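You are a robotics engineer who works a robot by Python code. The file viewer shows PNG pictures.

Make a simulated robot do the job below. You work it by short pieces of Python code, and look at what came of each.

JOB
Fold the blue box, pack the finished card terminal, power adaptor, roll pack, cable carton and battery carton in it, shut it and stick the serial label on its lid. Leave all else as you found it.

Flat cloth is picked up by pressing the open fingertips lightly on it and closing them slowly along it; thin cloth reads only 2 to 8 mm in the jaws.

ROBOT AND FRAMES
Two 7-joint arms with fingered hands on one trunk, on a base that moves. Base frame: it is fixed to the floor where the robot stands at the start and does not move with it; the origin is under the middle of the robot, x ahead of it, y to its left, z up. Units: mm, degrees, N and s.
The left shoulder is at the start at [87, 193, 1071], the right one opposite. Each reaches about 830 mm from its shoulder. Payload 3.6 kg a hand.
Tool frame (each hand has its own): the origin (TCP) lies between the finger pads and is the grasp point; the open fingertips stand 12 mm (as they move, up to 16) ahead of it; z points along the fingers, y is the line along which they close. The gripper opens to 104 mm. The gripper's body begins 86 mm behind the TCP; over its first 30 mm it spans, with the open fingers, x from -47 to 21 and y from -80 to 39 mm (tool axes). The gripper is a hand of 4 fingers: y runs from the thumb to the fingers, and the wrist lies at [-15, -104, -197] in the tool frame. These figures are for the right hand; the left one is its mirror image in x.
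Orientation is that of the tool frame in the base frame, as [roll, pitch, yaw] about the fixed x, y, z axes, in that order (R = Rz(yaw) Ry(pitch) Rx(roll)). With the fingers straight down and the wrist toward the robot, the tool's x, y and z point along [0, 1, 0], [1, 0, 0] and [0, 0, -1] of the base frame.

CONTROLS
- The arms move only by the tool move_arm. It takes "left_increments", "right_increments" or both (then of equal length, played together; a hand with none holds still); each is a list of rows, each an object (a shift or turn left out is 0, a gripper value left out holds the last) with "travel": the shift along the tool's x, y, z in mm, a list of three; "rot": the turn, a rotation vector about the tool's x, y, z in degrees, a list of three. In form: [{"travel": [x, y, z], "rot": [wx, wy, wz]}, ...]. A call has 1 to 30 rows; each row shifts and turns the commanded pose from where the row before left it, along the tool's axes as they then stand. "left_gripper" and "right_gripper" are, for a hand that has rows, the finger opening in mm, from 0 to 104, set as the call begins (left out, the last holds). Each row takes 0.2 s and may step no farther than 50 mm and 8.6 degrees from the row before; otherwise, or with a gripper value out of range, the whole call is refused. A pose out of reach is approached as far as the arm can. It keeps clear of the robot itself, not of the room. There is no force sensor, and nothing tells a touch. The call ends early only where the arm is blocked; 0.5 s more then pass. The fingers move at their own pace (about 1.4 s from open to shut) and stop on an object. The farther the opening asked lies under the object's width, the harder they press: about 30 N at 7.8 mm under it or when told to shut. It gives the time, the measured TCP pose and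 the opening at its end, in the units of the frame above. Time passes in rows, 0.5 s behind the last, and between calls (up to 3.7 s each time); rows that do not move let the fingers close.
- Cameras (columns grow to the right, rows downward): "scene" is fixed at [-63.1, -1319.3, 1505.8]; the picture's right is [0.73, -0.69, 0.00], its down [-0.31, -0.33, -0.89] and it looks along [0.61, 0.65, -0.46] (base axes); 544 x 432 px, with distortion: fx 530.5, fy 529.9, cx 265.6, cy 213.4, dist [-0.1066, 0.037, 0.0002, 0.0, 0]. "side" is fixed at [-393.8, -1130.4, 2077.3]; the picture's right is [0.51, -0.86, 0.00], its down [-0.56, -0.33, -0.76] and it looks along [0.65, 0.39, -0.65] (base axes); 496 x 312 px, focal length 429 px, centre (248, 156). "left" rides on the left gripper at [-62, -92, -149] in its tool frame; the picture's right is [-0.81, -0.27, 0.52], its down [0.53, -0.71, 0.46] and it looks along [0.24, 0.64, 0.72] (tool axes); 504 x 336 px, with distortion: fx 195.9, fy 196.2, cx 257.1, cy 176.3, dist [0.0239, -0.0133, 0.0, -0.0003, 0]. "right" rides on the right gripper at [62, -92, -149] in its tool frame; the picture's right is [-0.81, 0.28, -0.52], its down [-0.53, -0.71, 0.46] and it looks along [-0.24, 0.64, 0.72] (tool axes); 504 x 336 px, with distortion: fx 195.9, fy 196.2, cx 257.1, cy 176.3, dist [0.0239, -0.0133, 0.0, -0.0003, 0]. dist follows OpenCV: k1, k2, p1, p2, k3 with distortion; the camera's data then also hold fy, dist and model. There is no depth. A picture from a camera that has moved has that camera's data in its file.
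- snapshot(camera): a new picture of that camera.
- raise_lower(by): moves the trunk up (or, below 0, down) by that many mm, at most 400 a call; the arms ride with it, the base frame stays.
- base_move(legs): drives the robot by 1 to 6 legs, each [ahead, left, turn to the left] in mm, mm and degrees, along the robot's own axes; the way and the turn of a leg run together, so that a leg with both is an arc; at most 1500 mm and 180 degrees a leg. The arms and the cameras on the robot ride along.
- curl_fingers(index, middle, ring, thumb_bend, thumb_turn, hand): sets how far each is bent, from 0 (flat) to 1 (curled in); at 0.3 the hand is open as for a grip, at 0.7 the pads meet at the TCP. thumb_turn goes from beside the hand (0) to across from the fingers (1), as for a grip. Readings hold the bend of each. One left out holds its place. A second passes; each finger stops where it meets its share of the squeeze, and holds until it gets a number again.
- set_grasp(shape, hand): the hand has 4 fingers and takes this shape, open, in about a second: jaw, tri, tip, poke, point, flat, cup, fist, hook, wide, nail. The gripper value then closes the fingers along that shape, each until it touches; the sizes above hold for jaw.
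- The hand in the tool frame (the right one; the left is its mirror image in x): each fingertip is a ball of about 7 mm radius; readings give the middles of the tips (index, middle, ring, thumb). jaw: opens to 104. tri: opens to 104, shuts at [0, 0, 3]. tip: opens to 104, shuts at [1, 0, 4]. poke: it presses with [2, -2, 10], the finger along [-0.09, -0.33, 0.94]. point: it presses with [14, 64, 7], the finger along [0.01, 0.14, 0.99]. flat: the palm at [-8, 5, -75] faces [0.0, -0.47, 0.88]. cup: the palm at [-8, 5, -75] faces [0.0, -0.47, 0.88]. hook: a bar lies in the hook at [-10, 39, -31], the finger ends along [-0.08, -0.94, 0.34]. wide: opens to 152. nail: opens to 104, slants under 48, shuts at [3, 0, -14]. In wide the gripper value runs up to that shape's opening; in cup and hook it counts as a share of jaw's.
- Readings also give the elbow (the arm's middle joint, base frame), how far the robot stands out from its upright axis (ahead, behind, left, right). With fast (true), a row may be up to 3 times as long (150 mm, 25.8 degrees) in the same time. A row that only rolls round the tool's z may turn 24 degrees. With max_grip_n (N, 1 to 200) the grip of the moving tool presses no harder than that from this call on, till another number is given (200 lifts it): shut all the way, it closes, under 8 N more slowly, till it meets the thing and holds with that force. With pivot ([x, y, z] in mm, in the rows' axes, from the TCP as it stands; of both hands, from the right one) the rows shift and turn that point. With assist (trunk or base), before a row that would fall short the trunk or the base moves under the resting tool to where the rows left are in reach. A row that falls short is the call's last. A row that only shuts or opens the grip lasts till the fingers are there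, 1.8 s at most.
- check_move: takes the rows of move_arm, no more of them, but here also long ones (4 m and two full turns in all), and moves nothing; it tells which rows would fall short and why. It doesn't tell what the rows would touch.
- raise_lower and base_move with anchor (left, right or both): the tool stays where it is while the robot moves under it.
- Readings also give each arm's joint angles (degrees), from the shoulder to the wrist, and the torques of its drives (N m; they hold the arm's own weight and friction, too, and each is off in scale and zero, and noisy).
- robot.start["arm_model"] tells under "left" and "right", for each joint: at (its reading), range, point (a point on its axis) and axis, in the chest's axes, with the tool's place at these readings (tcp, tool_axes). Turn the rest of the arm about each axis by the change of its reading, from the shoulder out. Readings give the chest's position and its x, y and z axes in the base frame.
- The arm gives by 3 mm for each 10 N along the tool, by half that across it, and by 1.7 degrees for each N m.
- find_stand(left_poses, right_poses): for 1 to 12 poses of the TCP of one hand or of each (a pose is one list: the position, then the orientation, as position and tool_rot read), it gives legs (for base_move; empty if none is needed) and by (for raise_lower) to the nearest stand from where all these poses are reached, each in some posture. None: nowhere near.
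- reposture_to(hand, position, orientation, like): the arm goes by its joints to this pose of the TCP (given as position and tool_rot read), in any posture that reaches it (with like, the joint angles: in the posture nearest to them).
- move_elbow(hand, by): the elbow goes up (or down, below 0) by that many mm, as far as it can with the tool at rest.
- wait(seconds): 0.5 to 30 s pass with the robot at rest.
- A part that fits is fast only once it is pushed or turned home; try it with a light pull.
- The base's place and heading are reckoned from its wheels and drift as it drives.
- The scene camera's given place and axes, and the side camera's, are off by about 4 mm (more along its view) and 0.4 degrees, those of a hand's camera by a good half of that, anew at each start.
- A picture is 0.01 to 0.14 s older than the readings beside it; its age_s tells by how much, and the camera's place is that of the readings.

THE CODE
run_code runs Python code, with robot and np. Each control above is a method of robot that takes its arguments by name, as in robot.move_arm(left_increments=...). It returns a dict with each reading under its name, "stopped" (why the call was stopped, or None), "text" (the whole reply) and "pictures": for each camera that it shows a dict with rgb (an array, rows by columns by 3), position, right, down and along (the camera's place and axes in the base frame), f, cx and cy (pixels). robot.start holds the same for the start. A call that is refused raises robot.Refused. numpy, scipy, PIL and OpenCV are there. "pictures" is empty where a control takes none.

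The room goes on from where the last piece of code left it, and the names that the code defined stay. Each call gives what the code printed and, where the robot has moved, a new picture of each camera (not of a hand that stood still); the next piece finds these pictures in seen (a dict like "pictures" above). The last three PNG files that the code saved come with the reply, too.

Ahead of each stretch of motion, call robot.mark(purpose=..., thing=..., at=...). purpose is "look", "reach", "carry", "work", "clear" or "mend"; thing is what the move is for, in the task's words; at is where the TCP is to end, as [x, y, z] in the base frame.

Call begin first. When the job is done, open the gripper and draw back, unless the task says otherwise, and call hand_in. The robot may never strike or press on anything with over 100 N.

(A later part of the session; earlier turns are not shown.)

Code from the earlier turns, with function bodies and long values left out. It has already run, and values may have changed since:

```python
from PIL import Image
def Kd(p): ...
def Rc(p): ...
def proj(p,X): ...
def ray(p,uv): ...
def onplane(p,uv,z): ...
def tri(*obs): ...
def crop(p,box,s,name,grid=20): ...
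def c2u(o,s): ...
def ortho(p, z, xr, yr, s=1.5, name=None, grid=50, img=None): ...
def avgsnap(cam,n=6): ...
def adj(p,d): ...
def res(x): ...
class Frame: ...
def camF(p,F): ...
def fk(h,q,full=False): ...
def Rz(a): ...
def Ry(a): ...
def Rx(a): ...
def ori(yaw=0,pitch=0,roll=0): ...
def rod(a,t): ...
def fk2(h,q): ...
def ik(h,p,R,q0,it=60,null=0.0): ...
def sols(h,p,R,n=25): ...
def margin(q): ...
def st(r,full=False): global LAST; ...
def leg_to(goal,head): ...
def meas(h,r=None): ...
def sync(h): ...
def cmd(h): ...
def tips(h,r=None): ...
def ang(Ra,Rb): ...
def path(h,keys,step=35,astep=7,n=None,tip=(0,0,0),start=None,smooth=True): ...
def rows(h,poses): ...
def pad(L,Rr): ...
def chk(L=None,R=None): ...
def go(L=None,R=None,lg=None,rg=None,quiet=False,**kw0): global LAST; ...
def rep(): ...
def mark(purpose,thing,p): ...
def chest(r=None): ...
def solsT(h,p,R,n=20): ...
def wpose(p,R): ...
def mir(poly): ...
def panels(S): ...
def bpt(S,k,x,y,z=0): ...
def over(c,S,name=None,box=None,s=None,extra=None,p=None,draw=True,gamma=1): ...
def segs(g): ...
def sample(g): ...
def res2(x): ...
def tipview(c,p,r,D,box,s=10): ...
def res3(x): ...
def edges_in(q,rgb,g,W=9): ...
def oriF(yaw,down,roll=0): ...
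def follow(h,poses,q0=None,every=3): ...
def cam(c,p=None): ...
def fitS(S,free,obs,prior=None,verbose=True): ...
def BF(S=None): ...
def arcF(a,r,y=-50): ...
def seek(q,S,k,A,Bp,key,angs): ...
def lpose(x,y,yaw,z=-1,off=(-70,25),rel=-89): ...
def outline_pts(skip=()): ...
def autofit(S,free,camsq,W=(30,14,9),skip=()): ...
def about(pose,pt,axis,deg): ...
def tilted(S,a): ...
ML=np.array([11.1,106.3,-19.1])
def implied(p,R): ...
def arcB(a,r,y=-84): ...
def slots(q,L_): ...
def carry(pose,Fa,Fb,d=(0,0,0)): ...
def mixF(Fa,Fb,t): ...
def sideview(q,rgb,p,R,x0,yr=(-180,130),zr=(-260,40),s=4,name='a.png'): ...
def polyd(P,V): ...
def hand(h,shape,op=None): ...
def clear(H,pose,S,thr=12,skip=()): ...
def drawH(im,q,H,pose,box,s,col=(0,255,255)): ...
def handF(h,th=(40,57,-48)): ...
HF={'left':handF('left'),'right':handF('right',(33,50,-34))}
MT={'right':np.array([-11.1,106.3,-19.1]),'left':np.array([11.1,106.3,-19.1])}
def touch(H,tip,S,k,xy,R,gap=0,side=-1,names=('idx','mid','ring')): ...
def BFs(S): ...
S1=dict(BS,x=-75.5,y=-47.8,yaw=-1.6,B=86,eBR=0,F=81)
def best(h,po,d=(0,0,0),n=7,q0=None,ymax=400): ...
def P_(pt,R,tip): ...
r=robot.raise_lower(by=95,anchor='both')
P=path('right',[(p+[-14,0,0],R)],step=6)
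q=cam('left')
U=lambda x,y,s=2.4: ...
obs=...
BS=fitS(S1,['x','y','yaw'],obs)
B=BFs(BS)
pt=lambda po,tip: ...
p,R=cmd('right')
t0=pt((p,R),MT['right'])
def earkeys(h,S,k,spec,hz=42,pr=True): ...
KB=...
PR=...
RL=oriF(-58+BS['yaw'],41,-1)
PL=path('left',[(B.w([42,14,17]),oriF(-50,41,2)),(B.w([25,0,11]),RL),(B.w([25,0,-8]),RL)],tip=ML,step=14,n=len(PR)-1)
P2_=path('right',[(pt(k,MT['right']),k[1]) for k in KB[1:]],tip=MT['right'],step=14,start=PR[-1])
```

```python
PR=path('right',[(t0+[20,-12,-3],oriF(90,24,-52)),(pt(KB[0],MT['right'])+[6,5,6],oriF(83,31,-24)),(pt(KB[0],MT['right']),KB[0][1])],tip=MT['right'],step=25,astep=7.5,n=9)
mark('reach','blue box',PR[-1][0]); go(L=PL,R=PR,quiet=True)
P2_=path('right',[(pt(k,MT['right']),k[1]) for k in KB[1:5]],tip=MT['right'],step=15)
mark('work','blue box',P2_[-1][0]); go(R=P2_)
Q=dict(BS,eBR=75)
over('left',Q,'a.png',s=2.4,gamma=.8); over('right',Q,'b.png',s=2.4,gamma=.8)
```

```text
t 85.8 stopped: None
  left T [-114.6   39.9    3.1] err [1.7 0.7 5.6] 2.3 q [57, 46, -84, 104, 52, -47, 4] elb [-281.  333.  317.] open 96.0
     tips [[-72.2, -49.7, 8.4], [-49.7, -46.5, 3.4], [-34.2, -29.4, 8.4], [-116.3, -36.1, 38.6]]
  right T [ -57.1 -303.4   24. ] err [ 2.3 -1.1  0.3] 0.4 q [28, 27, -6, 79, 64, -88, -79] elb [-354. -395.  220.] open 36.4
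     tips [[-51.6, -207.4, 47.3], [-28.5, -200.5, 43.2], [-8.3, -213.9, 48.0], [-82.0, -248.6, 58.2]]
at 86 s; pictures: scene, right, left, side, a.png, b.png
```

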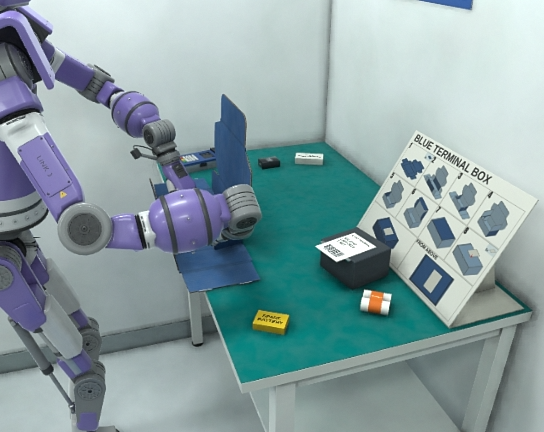

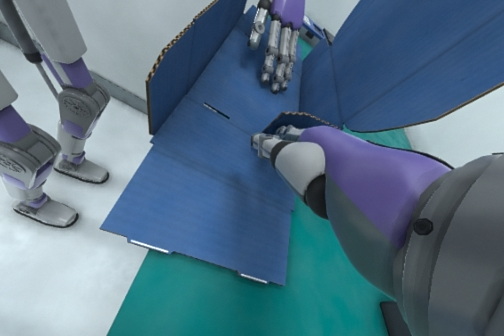

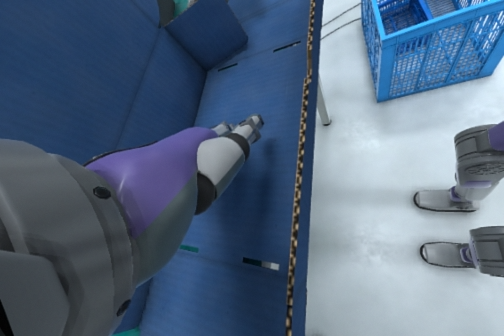

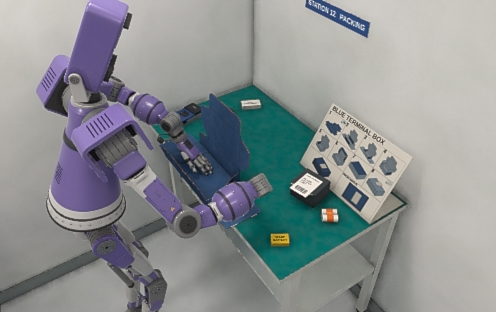

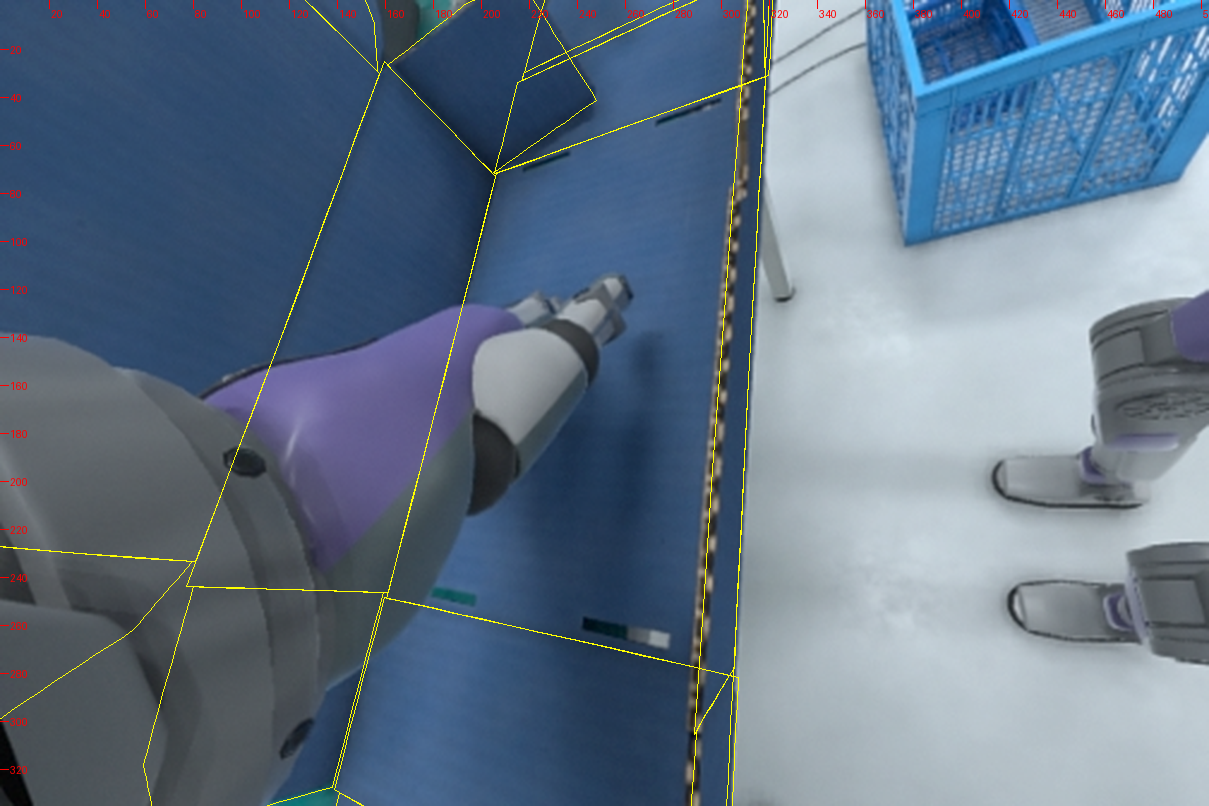

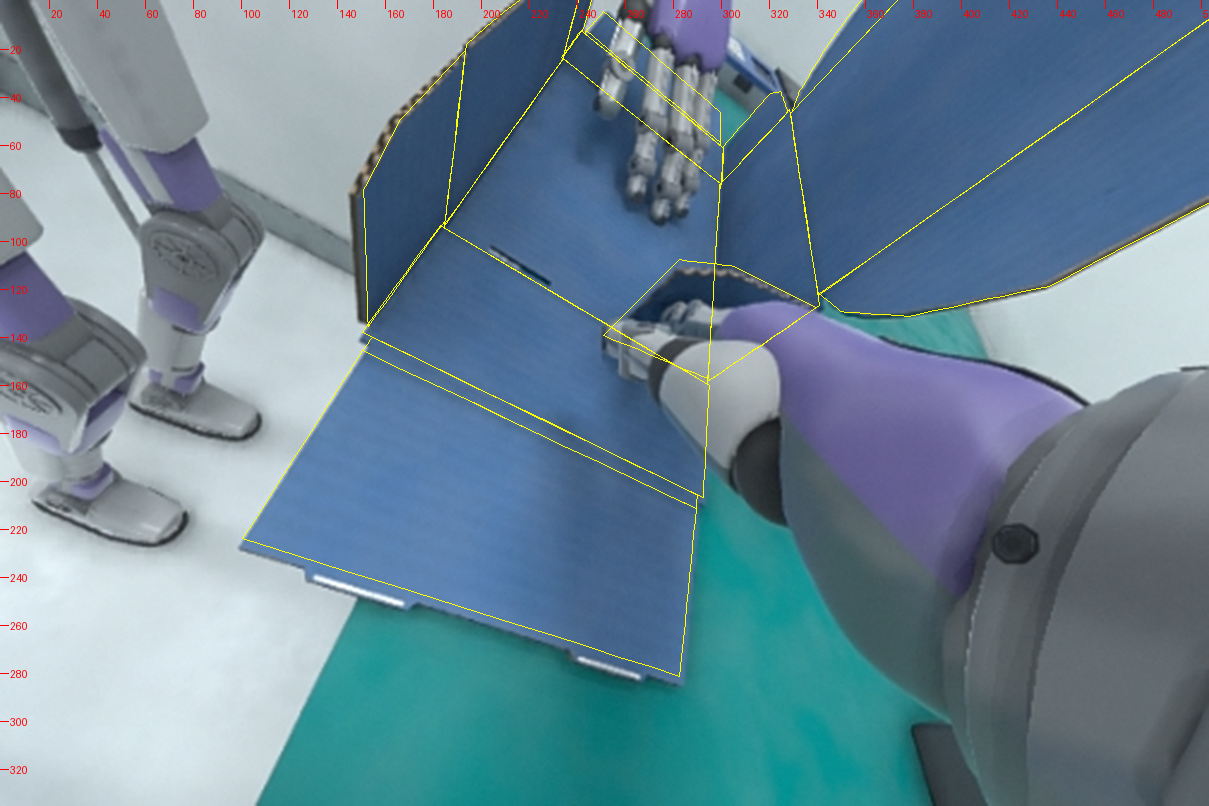

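```python
KB=earkeys('right',BS,'eBR',[(100,50,82,26,0,0),(120,55,82,24,0,0),(138,58,82,22,0,0)],hz=40)
S2=dict(BS,eBR=88)
KF=earkeys('right',S2,'eFR',[(0,42,84,20,0,7),(0,42,84,20,0,0),(25,42,83,20,0,0),(50,44,82,20,0,0),(75,48,82,20,0,0),(100,52,82,20,0,0),(120,55,83,20,0,0),(138,57,84,20,0,0)],hz=38)
M=MT['right']; kk=lambda K,tip=M:[(pt(k,tip),k[1]) for k in K]
PA=path('right',kk(KB),tip=M,step=15)
PB=path('right',[(B.w([30,-150,46]),oriF(82,21)),(B.w([-20,-205,50]),oriF(82,20)),(B.w([-70,-234,48]),oriF(82,20)),(B.w([-115,-232,42]),oriF(82,20)),(B.w([-134,-205,38]),oriF(82,20))]+kk(KF[:1]),tip=M,step=32,start=PA[-1])
for po in PB: print(np.round(B.l(pt(po,M))),clear(HF['right'],po,S2,10))
PC=path('right',kk(KF[1:]),tip=M,step=15,start=PB[-1])
print(len(PA),len(PB),len(PC)); chk(R=(PA+PB+PC)[:30]); q=follow('right',PA+PB+PC)
```

```text
100 [  38. -131.   43.] ['mid-eBR -0@126,-181']
120 [  37. -111.   44.] ['mid-eBR -0@126,-185', 'ring-eBR 2@132,-162']
138 [ 39. -98.  43.] ['mid-eBR 6@126,-188', 'ring-eBR -0@132,-165']
0 [-130. -172.   32.] ['ring-eFR 7@-140,-211']
0 [-123. -172.   33.] ['ring-eFR 0@-140,-211']
25 [ -96. -178.   37.] ['ring-eFR 0@-125,-193']
50 [ -67. -168.   42.] ['mid-eFR 3@-124,-175', 'ring-eFR 0@-125,-199']
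75 [ -49. -152.   44.] ['mid-eFR -0@-124,-178', 'ring-eFR 8@-125,-202']
100 [ -40. -131.   46.] ['idx-eFR 5@-128,-158', 'mid-eFR -0@-124,-182']
120 [ -39. -114.   46.] ['idx-eFR 0@-128,-161', 'mid-eFR 3@-124,-185']
138 [ -40. -102.   46.] ['idx-eFR 0@-128,-165']
[  36. -126.   45.] ['idx-eBR -8@126,-207', 'mid-eBR -8@131,-185', 'ring-eBR -2@133,-164']
[  30. -151.   46.] ['mid-eBR 9@128,-191']
[  16. -173.   48.] []
[  -5. -193.   50.] []
[ -26. -210.   50.] []
[ -49. -227.   49.] []
[ -74. -234.   48.] []
[-102. -233.   44.] []
[-124. -225.   41.] []
[-134. -199.   37.] []
[-130. -172.   32.] ['ring-eFR 7@-140,-211']
5 11 11
check: every row is in reach
    0 [ -66. -292.   22.] [26, 28, -7, 82, 66, -87, -78] [-358. -396.  217.] 
    3 [ -70. -258.   16.] [25, 27, -10, 83, 68, -83, -76] [-363. -391.  212.] 
    6 [ -75. -299.   14.] [25, 32, -9, 78, 76, -84, -84] [-366. -414.  225.] 
    9 [-132. -356.   16.] [13, 40, -3, 83, 86, -83, -89] [-420. -455.  240.] 
    12 [-209. -377.   10.] [-5, 45, 5, 93, 92, -79, -93] [-492. -478.  260.] 
    15 [-234. -316.   -2.] [-10, 42, 1, 103, 86, -72, -87] [-516. -465.  252.] 
    18 [-199. -322.    4.] [-3, 43, -2, 98, 87, -73, -85] [-485. -468.  249.] 
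    21 [-165. -306.    9.] [5, 42, -7, 96, 86, -73, -81] [-455. -462.  242.] 
    24 [-146. -273.   12.] [10, 40, -12, 96, 83, -72, -77] [-435. -451.  234.] 
    26 [-142. -248.   12.] [13, 39, -16, 97, 81, -72, -75] [-424. -443.  229.]
at 86 s; pictures: scene, side
```

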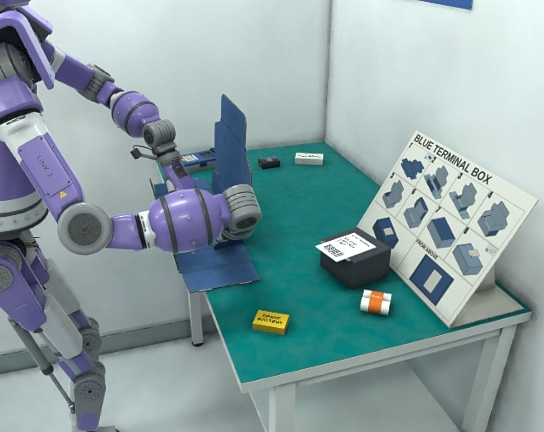

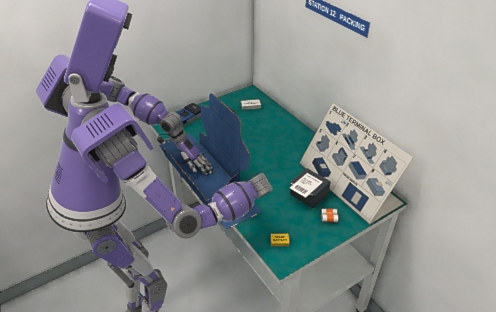

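```python
mark('work','blue box',PA[-1][0]); go(R=PA,quiet=True)
over('left',dict(BS,eBR=138),'c.png',box=(120,0,340,140),s=4,gamma=.7)
mark('reach','blue box',PB[-1][0]); go(R=PB)
over('left',S2,'a.png',box=(120,0,340,140),s=4,gamma=.7); over('right',S2,'b.png',s=2.4,gamma=.8)
```

```text
t 90.0 stopped: None
  left T [-114.1   38.6    3.6] err [ 2.1 -0.7  6.1] 2.6 q [57, 46, -84, 103, 52, -46, 4] elb [-277.  330.  320.] open 96.0
     tips [[-71.7, -51.0, 9.4], [-49.1, -48.0, 4.1], [-33.8, -30.7, 9.5], [-115.9, -37.3, 39.4]]
  right T [-233.5 -315.3   -1.1] err [0.7 0.9 1. ] 0.3 q [-9, 30, 11, 102, 76, -86, -89] elb [-520. -412.  216.] open 36.4
     tips [[-232.2, -223.3, 35.1], [-211.3, -215.4, 32.0], [-189.5, -226.8, 36.5], [-261.1, -266.6, 39.7]]
at 90 s; pictures: scene, right, side, c.png, a.png, b.png
```

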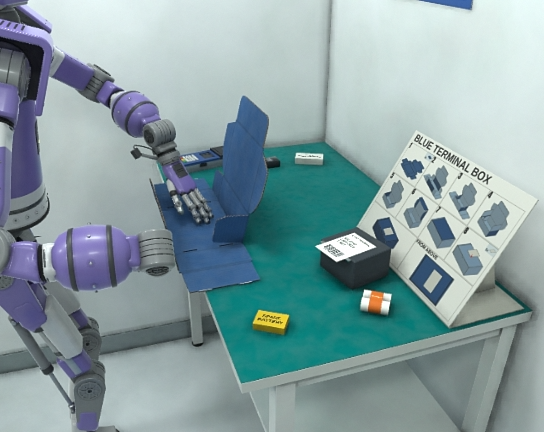

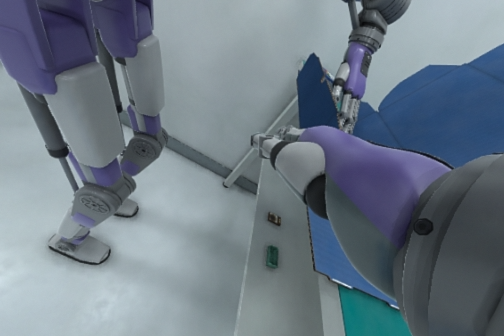

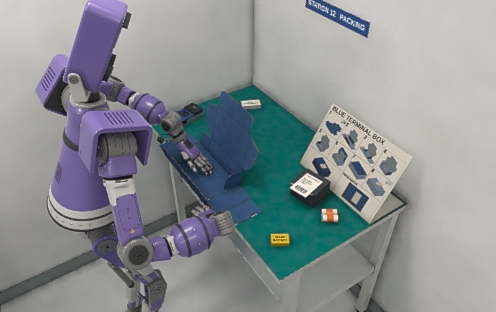

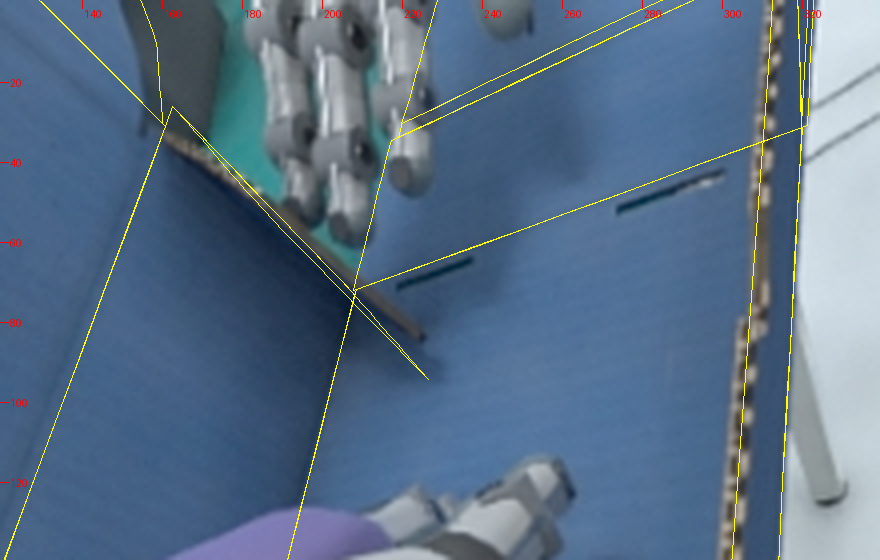

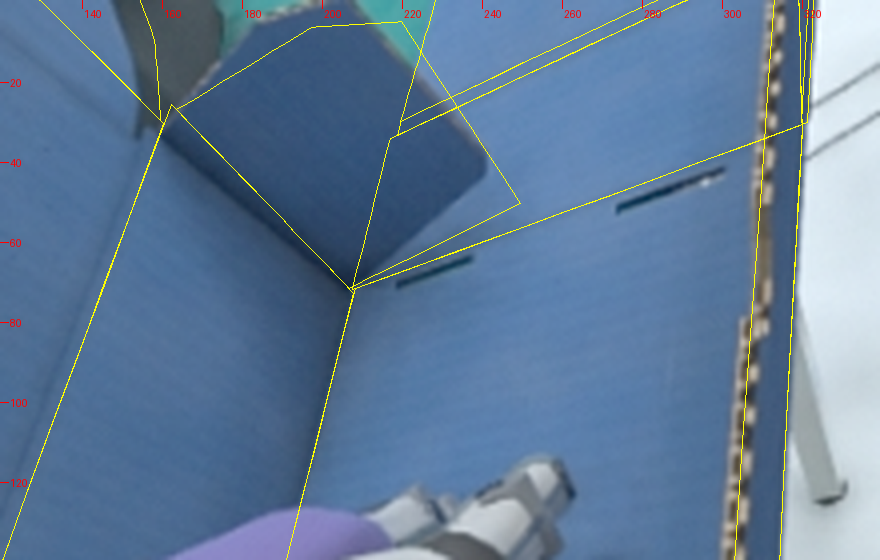

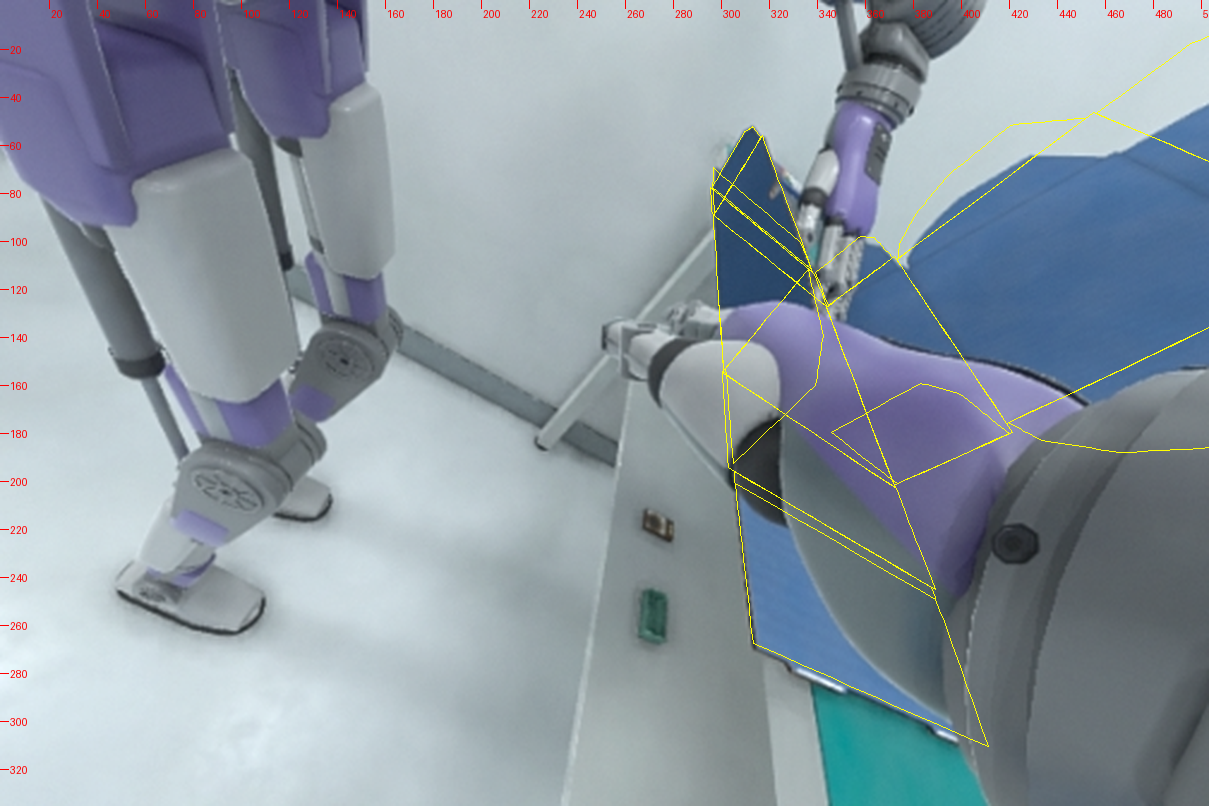

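```python
q=cam('left'); V=lambda x,y:(120+x/4-.5,y/4-.5)
a=over('scene',dict(S2,B=76,eBR=86),box=(140,80,290,290),s=4.5)
b=over('side',dict(S2,B=76,eBR=86),box=(150,80,280,240),s=5.9)
im=Image.new('RGB',(a.width+b.width,max(a.height,b.height))); im.paste(a,(0,0)); im.paste(b,(a.width,0)); im.save('a.png')
Q=fitS(S2,['B','eBR'],[(q,'eBR',(89,-212),V(489,170)),(q,'eBR',((89,-212),(150,-212)),V(410,70)),(q,'eBR',((165,-130.5),(161,-188)),V(235,45)),(q,'B',((86.5,-130.5),(167,-130.5)),V(165,140))])
over('left',Q,'b.png',box=(100,0,340,140),s=4,gamma=.7)
```

```text
{'yaw': -1.4, 'F': 81, 'x': -75.8, 'y': -46.6, 'B': 76.0, 'lid': 0.2, 'eBR': 87.8} res [0.9, -0.3, 0.8, 0.2, -0.0]
at 90 s; pictures: a.png, b.png
```

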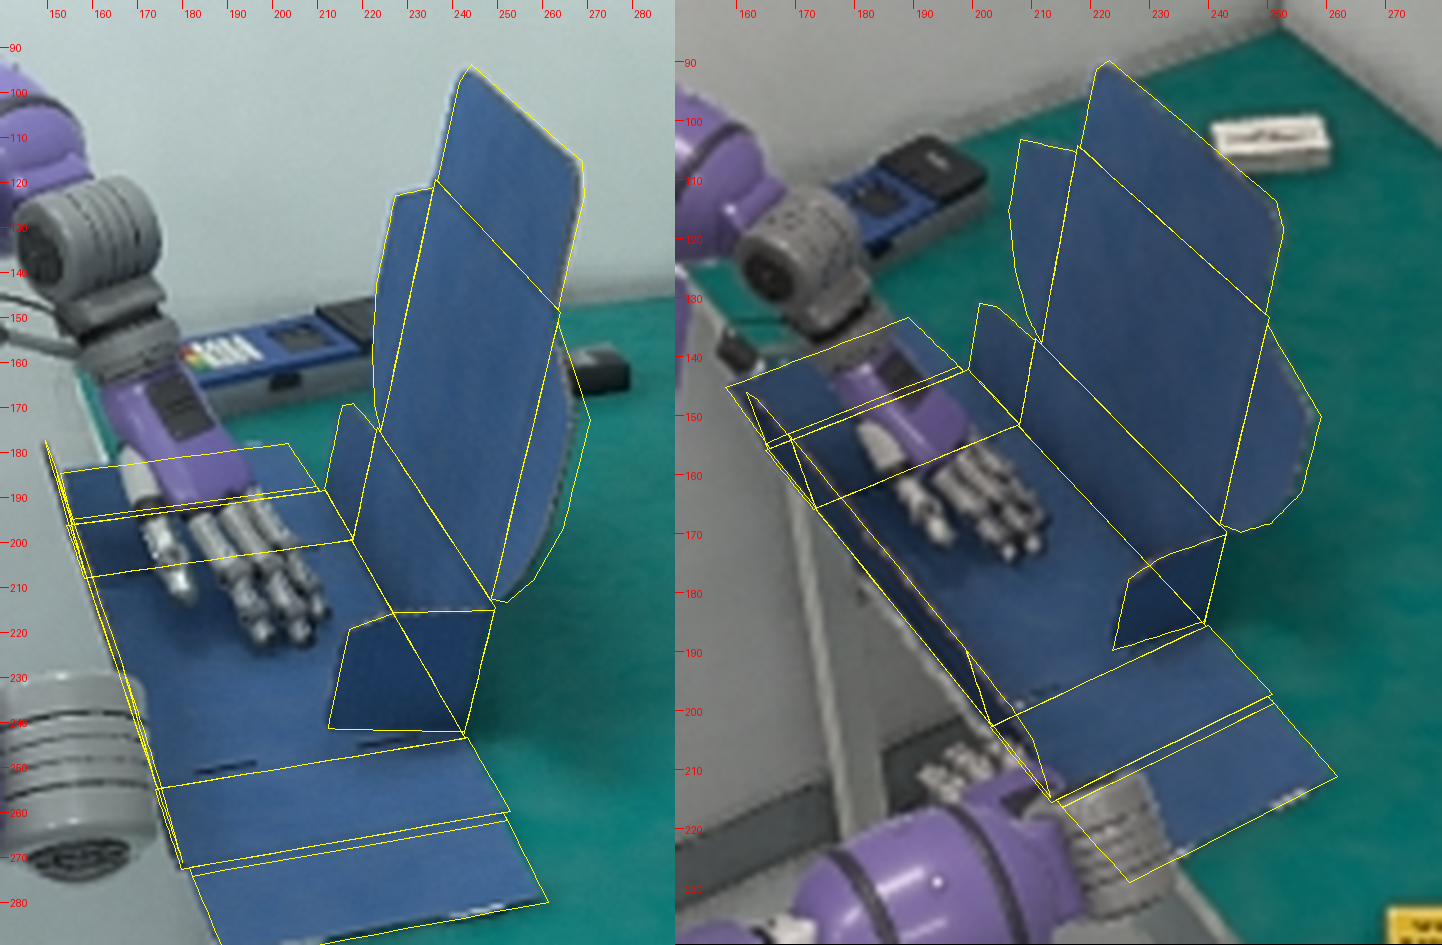

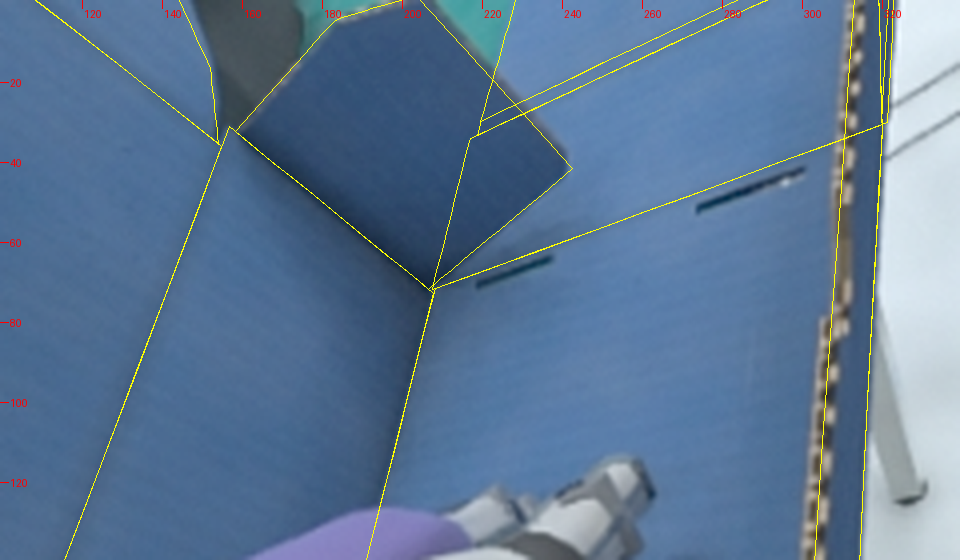

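```python
BS=dict(BS,B=76,eBR=88,dR=10)
S3=dict(BS,eFR=88,F=79)
def sidekeys(h,S,spec,pr=True,H=None,tip=None):
    out=[]; sy=1 if h=='left' else -1; c='L' if sy>0 else 'R'; H=H or HF[h]; tip=MT[h] if tip is None else tip
    for ph,ps,x,y,yw,dn,gap in spec:
        Q=dict(S); Q['S'+c]=ph; Q['p'+c]=Q['I'+c]=ps/2; R=oriF(-sy*yw+S['yaw'],dn,0)
        po=touch(H,tip,Q,('S' if y<215 else 'I')+c,(x,sy*y),R,gap); out.append(po)
        if pr: print(ph,ps,np.round(BFs(S).l(po[0]+R@tip)),clear(H,po,Q,12))
    return out
print(B.l([-121.7+.027*-240,-240,0]))
KS=sidekeys('right',S3,[(0,0,-72,193,45,-7,4),(15,0,-71,192,45,-7,0),(30,0,-60,191,50,-3,0),(50,0,-40,191,62,3,0),(70,0,-22,193,75,8,0),(88,0,-10,197,84,12,0),(90,6,-5,250,88,16,0),(90,20,0,280,90,20,0),(90,55,0,284,90,24,0)])
PC=path('right',kk(KF[1:]),tip=M,step=15)
PD=path('right',[(B.w([-45,-150,48]),oriF(80,17)),(B.w([-85,-188,42]),oriF(64,6)),(B.w([-117,-194,14]),oriF(48,-5)),(B.w([-112,-194,-13]),KS[0][1])]+kk(KS[:1]),tip=M,step=24,start=PC[-1])
for po in PD: print(np.round(B.l(pt(po,M))),clear(HF['right'],po,S3,10))
PE=path('right',kk(KS[1:6]),tip=M,step=14,start=PD[-1]); PF=path('right',kk(KS[6:]),tip=M,step=18,start=PE[-1])
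print(len(PC),len(PD),len(PE),len(PF)); chk(R=PC+PD); q=follow('right',PC+PD+PE+PF)
```

```text
[ -47.6 -194.6    0. ]
0 0 [ -72. -193.  -16.] ['mid-SR 4@-88,-209', 'ring-SR 8@-64,-216', 'mid-pR 5@-88,-209', 'ring-pR 7@-75,-227', 'mid-IR 8@-93,-214', 'ring-IR 4@-86,-237', 'ring-table 9']
15 0 [ -71. -193.    6.] ['idx-SR 5@-95,-183', 'mid-SR -0@-71,-192', 'ring-SR 8@-63,-214', 'mid-pR 4@-87,-207', 'ring-pR 8@-63,-214', 'mid-IR 8@-92,-212', 'ring-IR 8@-69,-219', 'ring-table 9']
30 0 [ -60. -188.   21.] ['idx-SR 1@-84,-184', 'mid-SR 0@-60,-191', 'mid-pR 7@-74,-207', 'mid-IR 10@-84,-217']
50 0 [ -40. -178.   38.] ['idx-SR 2@-65,-188', 'mid-SR -0@-40,-191', 'mid-pR 11@-47,-202']
70 0 [ -22. -163.   53.] ['idx-SR 6@-47,-193', 'mid-SR 0@-22,-193']
88 0 [ -10. -145.   64.] ['mid-eFR 3@-134,-218', 'idx-SR 10@-33,-196', 'mid-SR 0@-10,-197', 'mid-pR 10@-10,-197']
90 6 [  -5. -139.  118.] ['idx-IR 11@-28,-248', 'mid-IR -0@-5,-250', 'ring-IR 12@16,-251']
90 20 [  -0. -121.  147.] ['idx-IR 12@-22,-276', 'mid-IR 0@-0,-280', 'ring-IR 11@22,-279']
90 55 [ -0. -84. 132.] ['idx-IR 8@-22,-274', 'mid-IR -0@-0,-284', 'ring-IR 9@22,-278']
[ -41. -125.   47.] ['idx-eFR -7@-129,-162', 'mid-eFR -8@-128,-184', 'ring-eFR -5@-124,-205']
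[ -44. -145.   48.] ['mid-eFR 2@-125,-182']
[ -50. -160.   48.] []
[ -63. -175.   46.] []
[ -78. -185.   44.] []
[ -91. -189.   40.] []
[-104. -192.   33.] []
[-114. -194.   23.] []
[-117. -194.    9.] []
[-112. -194.  -13.] []
[ -99. -194.  -15.] ['mid-SR 9@-99,-194', 'ring-SR 7@-91,-217', 'ring-pR 8@-91,-217', 'ring-IR 9@-91,-217']
[ -72. -193.  -16.] ['mid-SR 4@-88,-209', 'ring-SR 8@-64,-216', 'mid-pR 5@-88,-209', 'ring-pR 7@-75,-227', 'mid-IR 8@-93,-214', 'ring-IR 4@-86,-237', 'ring-table 9']
11 12 10 8
check: every row is in reach
    0 [-222. -317.   -0.] [-6, 31, 10, 100, 77, -85, -88] [-510. -418.  215.] 
    3 [-187. -319.    6.] [0, 34, 5, 96, 79, -83, -86] [-479. -429.  219.] 
    6 [-156. -297.   11.] [7, 34, -1, 94, 78, -81, -81] [-451. -427.  218.] 
    9 [-143. -260.   12.] [10, 33, -7, 95, 76, -79, -77] [-435. -420.  214.] 
    12 [-151. -288.   10.] [8, 36, -5, 92, 83, -77, -82] [-446. -435.  224.] 
    15 [-205. -311.  -11.] [-11, 33, 8, 94, 94, -68, -92] [-530. -427.  226.] 
    18 [-254. -295.  -47.] [-22, 19, 17, 90, 104, -63, -108] [-594. -362.  215.] 
    21 [-242. -282.  -91.] [-16, 11, 19, 76, 107, -64, -119] [-572. -321.  192.] 
    24 [-214. -283.  -68.] [-15, 12, 19, 82, 103, -62, -111] [-565. -327.  191.] 
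    27 [-182. -293.  -32.] [-9, 23, 12, 88, 95, -65, -96] [-530. -381.  200.] 
    30 [-139. -295.   -1.] [6, 32, 1, 84, 90, -76, -90] [-451. -420.  213.] 
    33 [-110. -287.   35.] [18, 36, -8, 84, 88, -82, -86] [-399. -434.  230.] 
    36 [ -99. -283.   89.] [24, 41, -12, 91, 89, -85, -77] [-378. -452.  252.] 
    39 [ -92. -252.  114.] [30, 41, -20, 97, 85, -85, -66] [-356. -453.  262.] 
    40 [ -92. -235.  105.] [31, 40, -23, 98, 82, -83, -64] [-351. -447.  259.]
at 90 s; pictures: scene, side
```

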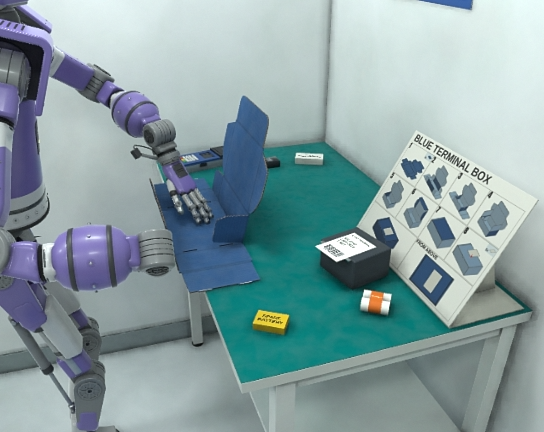

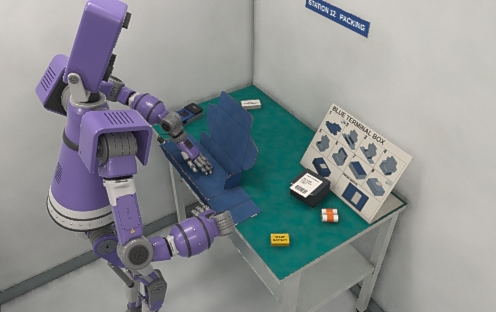

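```python
mark('work','blue box',PC[-1][0]); go(R=PC,quiet=True)
over('left',dict(S3,eFR=135),'c.png',box=(120,0,340,140),s=4,gamma=.7)
mark('reach','blue box',PD[-1][0]); go(R=PD)
over('left',S3,'a.png',box=(120,0,340,140),s=4,gamma=.7); over('right',S3,'b.png',s=2.4,gamma=.8)
```

```text
t 95.6 stopped: None
  left T [-113.8   40.     4.1] err [2.4 0.7 6.6] 2.7 q [57, 46, -84, 104, 52, -46, 4] elb [-280.  333.  318.] open 96.0
     tips [[-71.5, -49.6, 10.1], [-48.9, -46.6, 3.2], [-33.5, -29.3, 10.2], [-115.7, -35.9, 40.0]]
  right T [-212.1 -282.   -90.2] err [3.2 0.3 1.9] 0.4 q [-12, 12, 17, 74, 106, -62, -118] elb [-547. -327.  188.] open 36.4
     tips [[-173.6, -229.6, -16.4], [-151.3, -236.0, -14.3], [-142.0, -259.3, -14.2], [-220.1, -243.1, -33.4]]
at 96 s; pictures: scene, right, side, c.png, a.png, b.png
```

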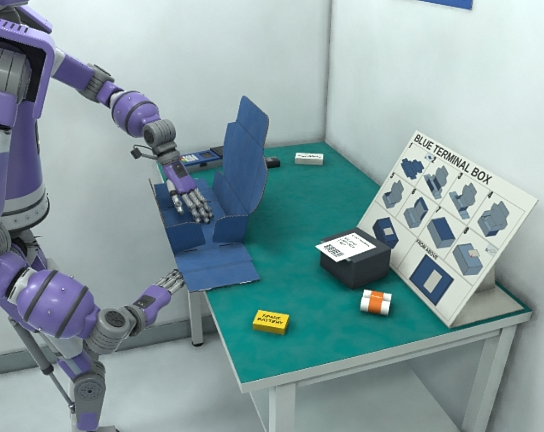

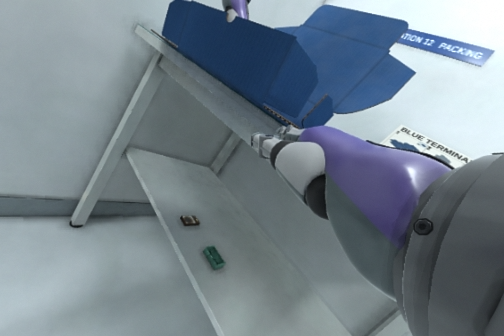

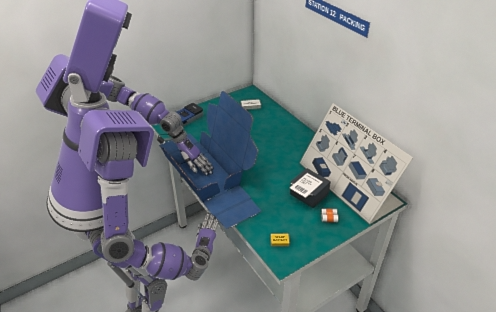

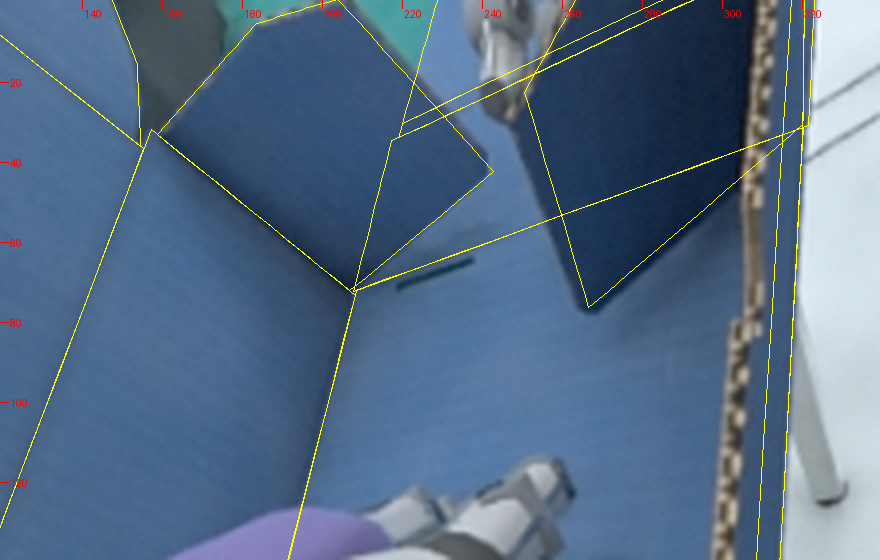

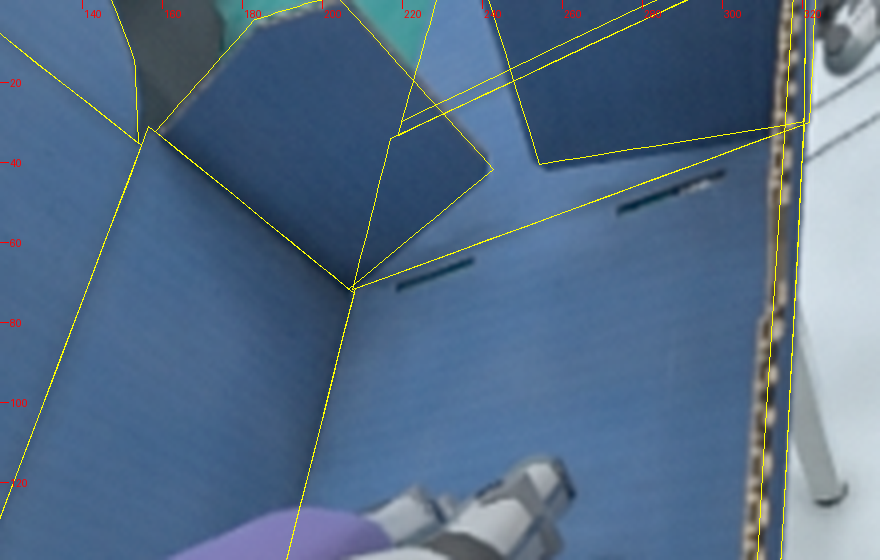

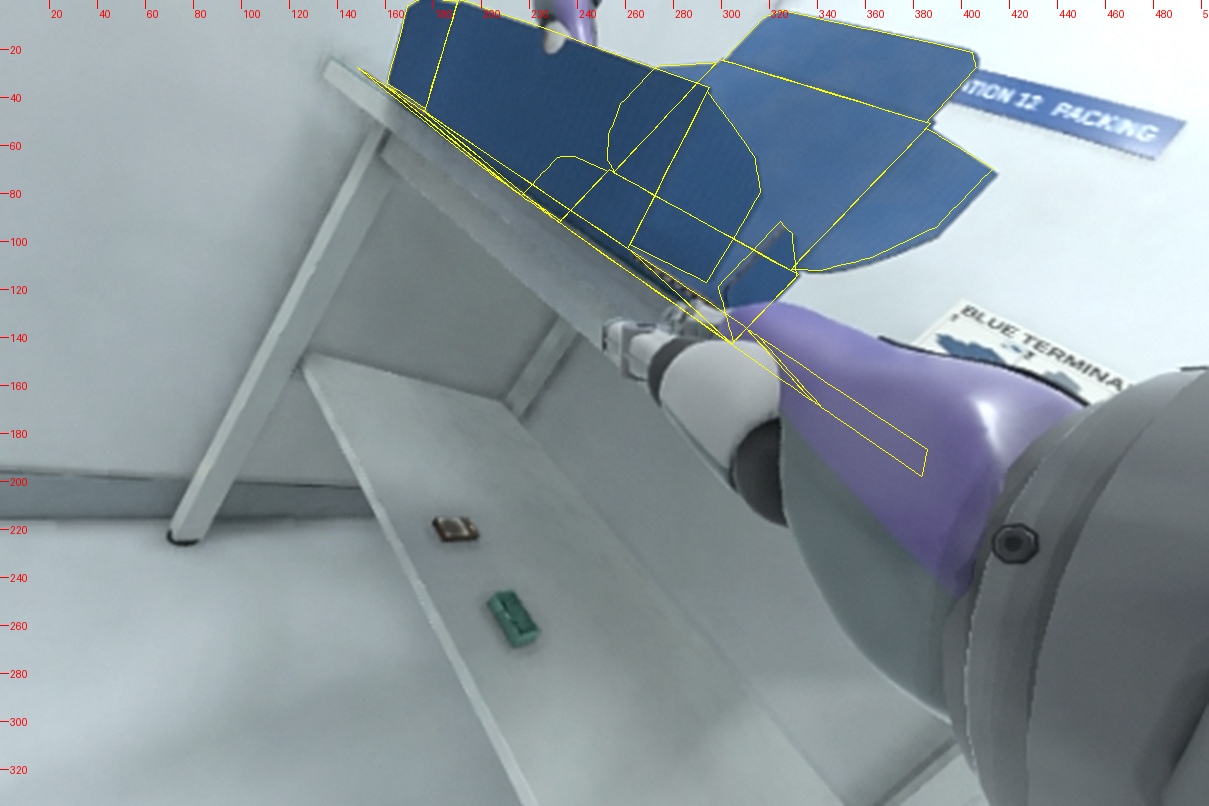

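```python
BS=dict(S3,eFR=89)
mark('work','blue box',PE[-1][0]); go(R=PE)
Q=dict(BS,SR=88)
over('left',Q,'a.png',s=2.4,gamma=.7); over('right',Q,'b.png',s=2.4,gamma=.8); over('scene',Q,'c.png',box=(140,80,290,290),s=4.5)
```

```text
t 98.1 stopped: None
  left T [-113.5   37.6    4. ] err [ 2.7 -1.7  6.5] 2.4 q [57, 46, -84, 103, 52, -46, 4] elb [-281.  332.  318.] open 96.0
     tips [[-71.2, -52.0, 9.5], [-47.9, -48.9, 4.6], [-33.2, -31.7, 9.5], [-115.3, -38.5, 39.6]]
  right T [-110.  -287.5   17.2] err [ 2.9 -1.6  1.2] 0.4 q [18, 35, -8, 80, 89, -80, -89] elb [-401. -430.  225.] open 36.3
     tips [[-110.4, -202.2, 66.0], [-87.2, -194.2, 61.8], [-66.4, -204.6, 66.6], [-138.5, -245.0, 63.9]]
at 98 s; pictures: scene, right, side, a.png, b.png, c.png
```

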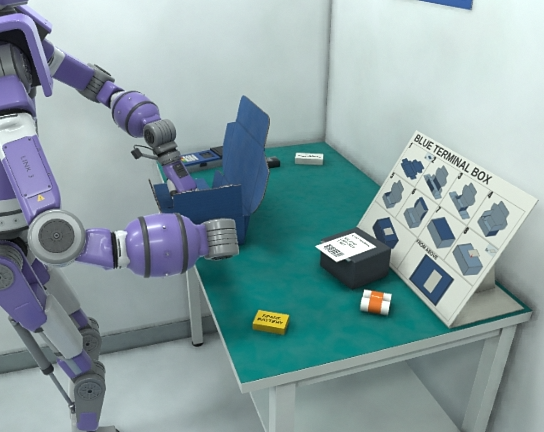

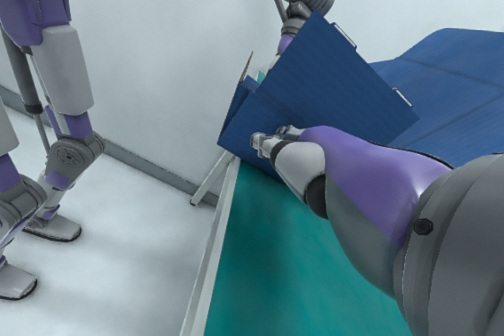

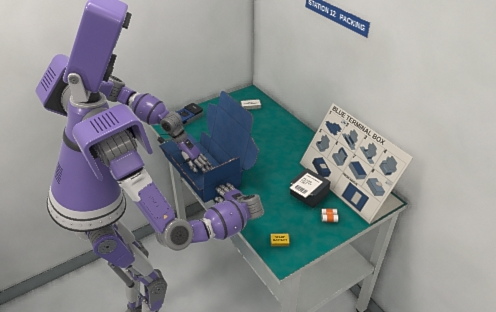

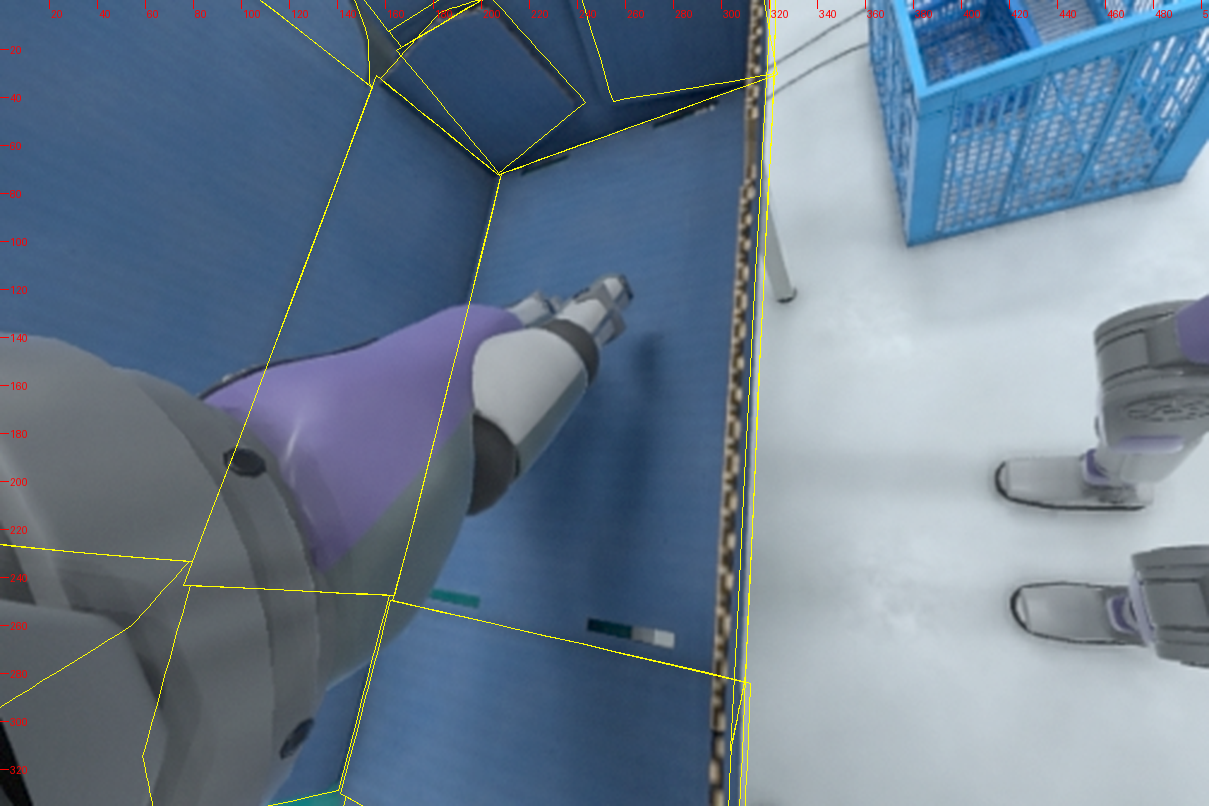

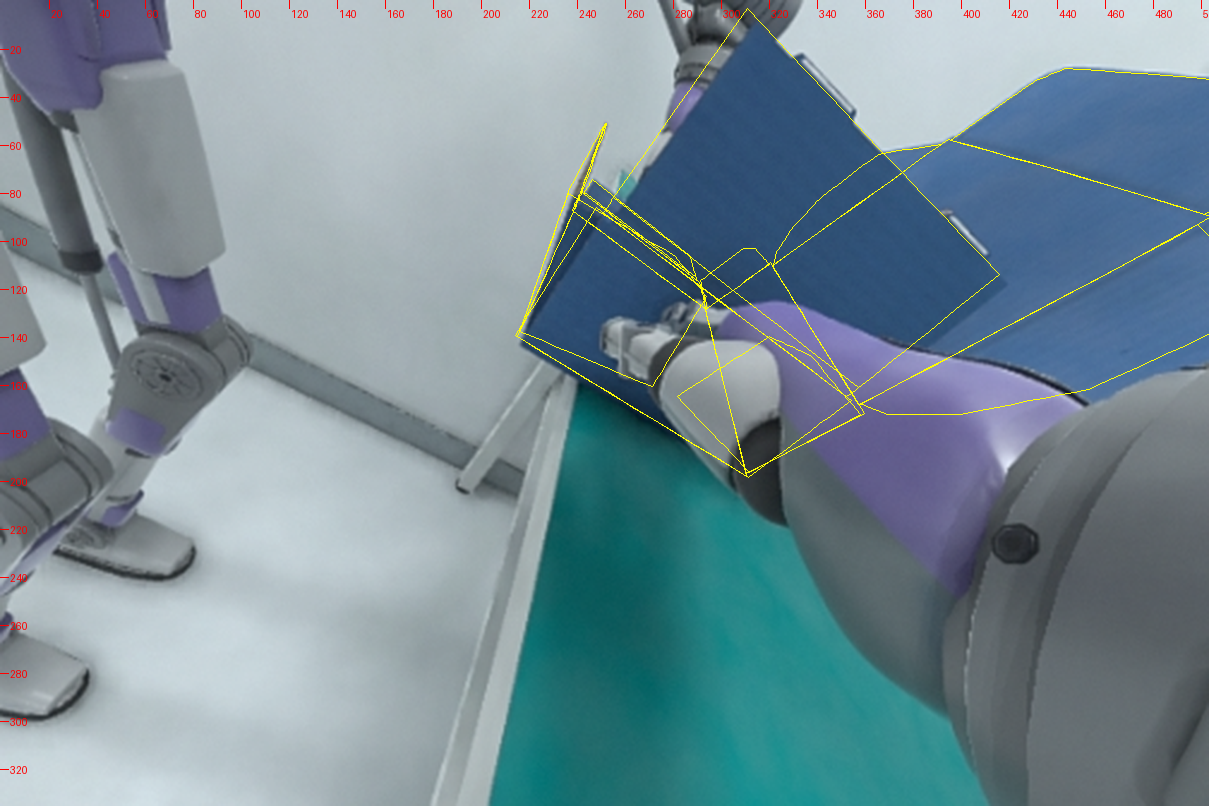

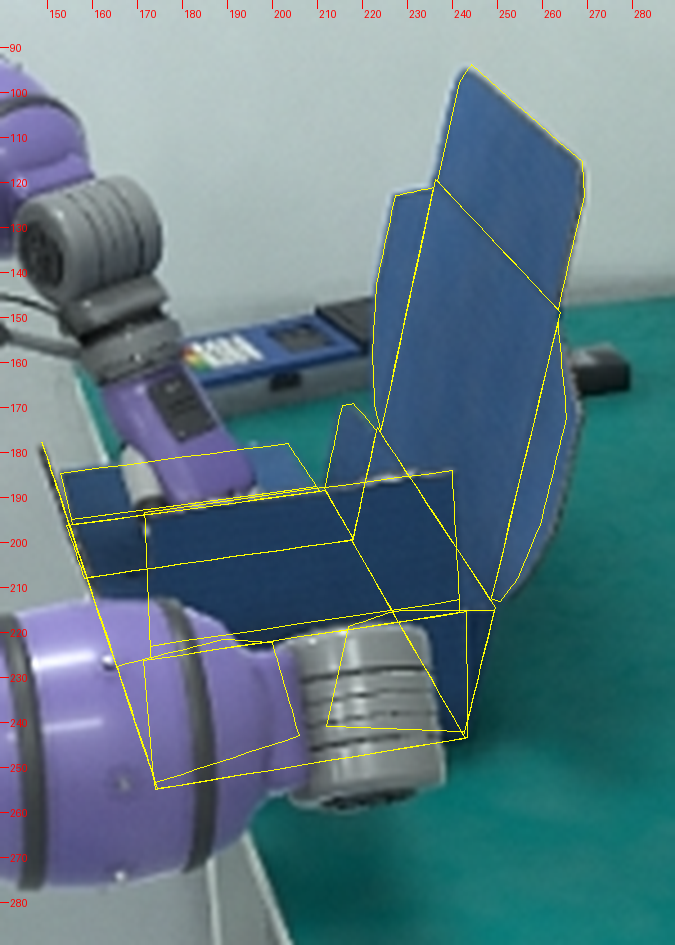

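```python
BS=dict(BS,SR=88,dR=5)
mark('work','blue box',PF[-1][0]); go(R=PF)
Q=dict(BS,SR=90,pR=27,IR=27)
over('left',Q,'a.png',s=2.4,gamma=.7); over('right',Q,'b.png',s=2.4,gamma=.8); over('side',Q,'c.png',box=(150,80,290,240),s=6)
```

```text
t 100.2 stopped: None
  left T [-112.4   38.1    3.3] err [ 3.8 -1.1  5.8] 2.7 q [57, 46, -84, 103, 53, -46, 4] elb [-281.  332.  318.] open 96.0
     tips [[-69.9, -51.4, 9.3], [-47.0, -48.4, 2.0], [-32.0, -31.0, 9.3], [-114.2, -37.7, 39.3]]
  right T [ -89.5 -235.6  106.3] err [ 2.1 -0.4  0.9] 0.1 q [29, 36, -18, 98, 78, -88, -65] elb [-352. -433.  243.] open 36.3
     tips [[-98.0, -142.5, 136.8], [-76.8, -133.5, 130.1], [-54.1, -140.6, 136.7], [-121.7, -187.4, 144.2]]
at 100 s; pictures: scene, right, side, a.png, b.png, c.png
```

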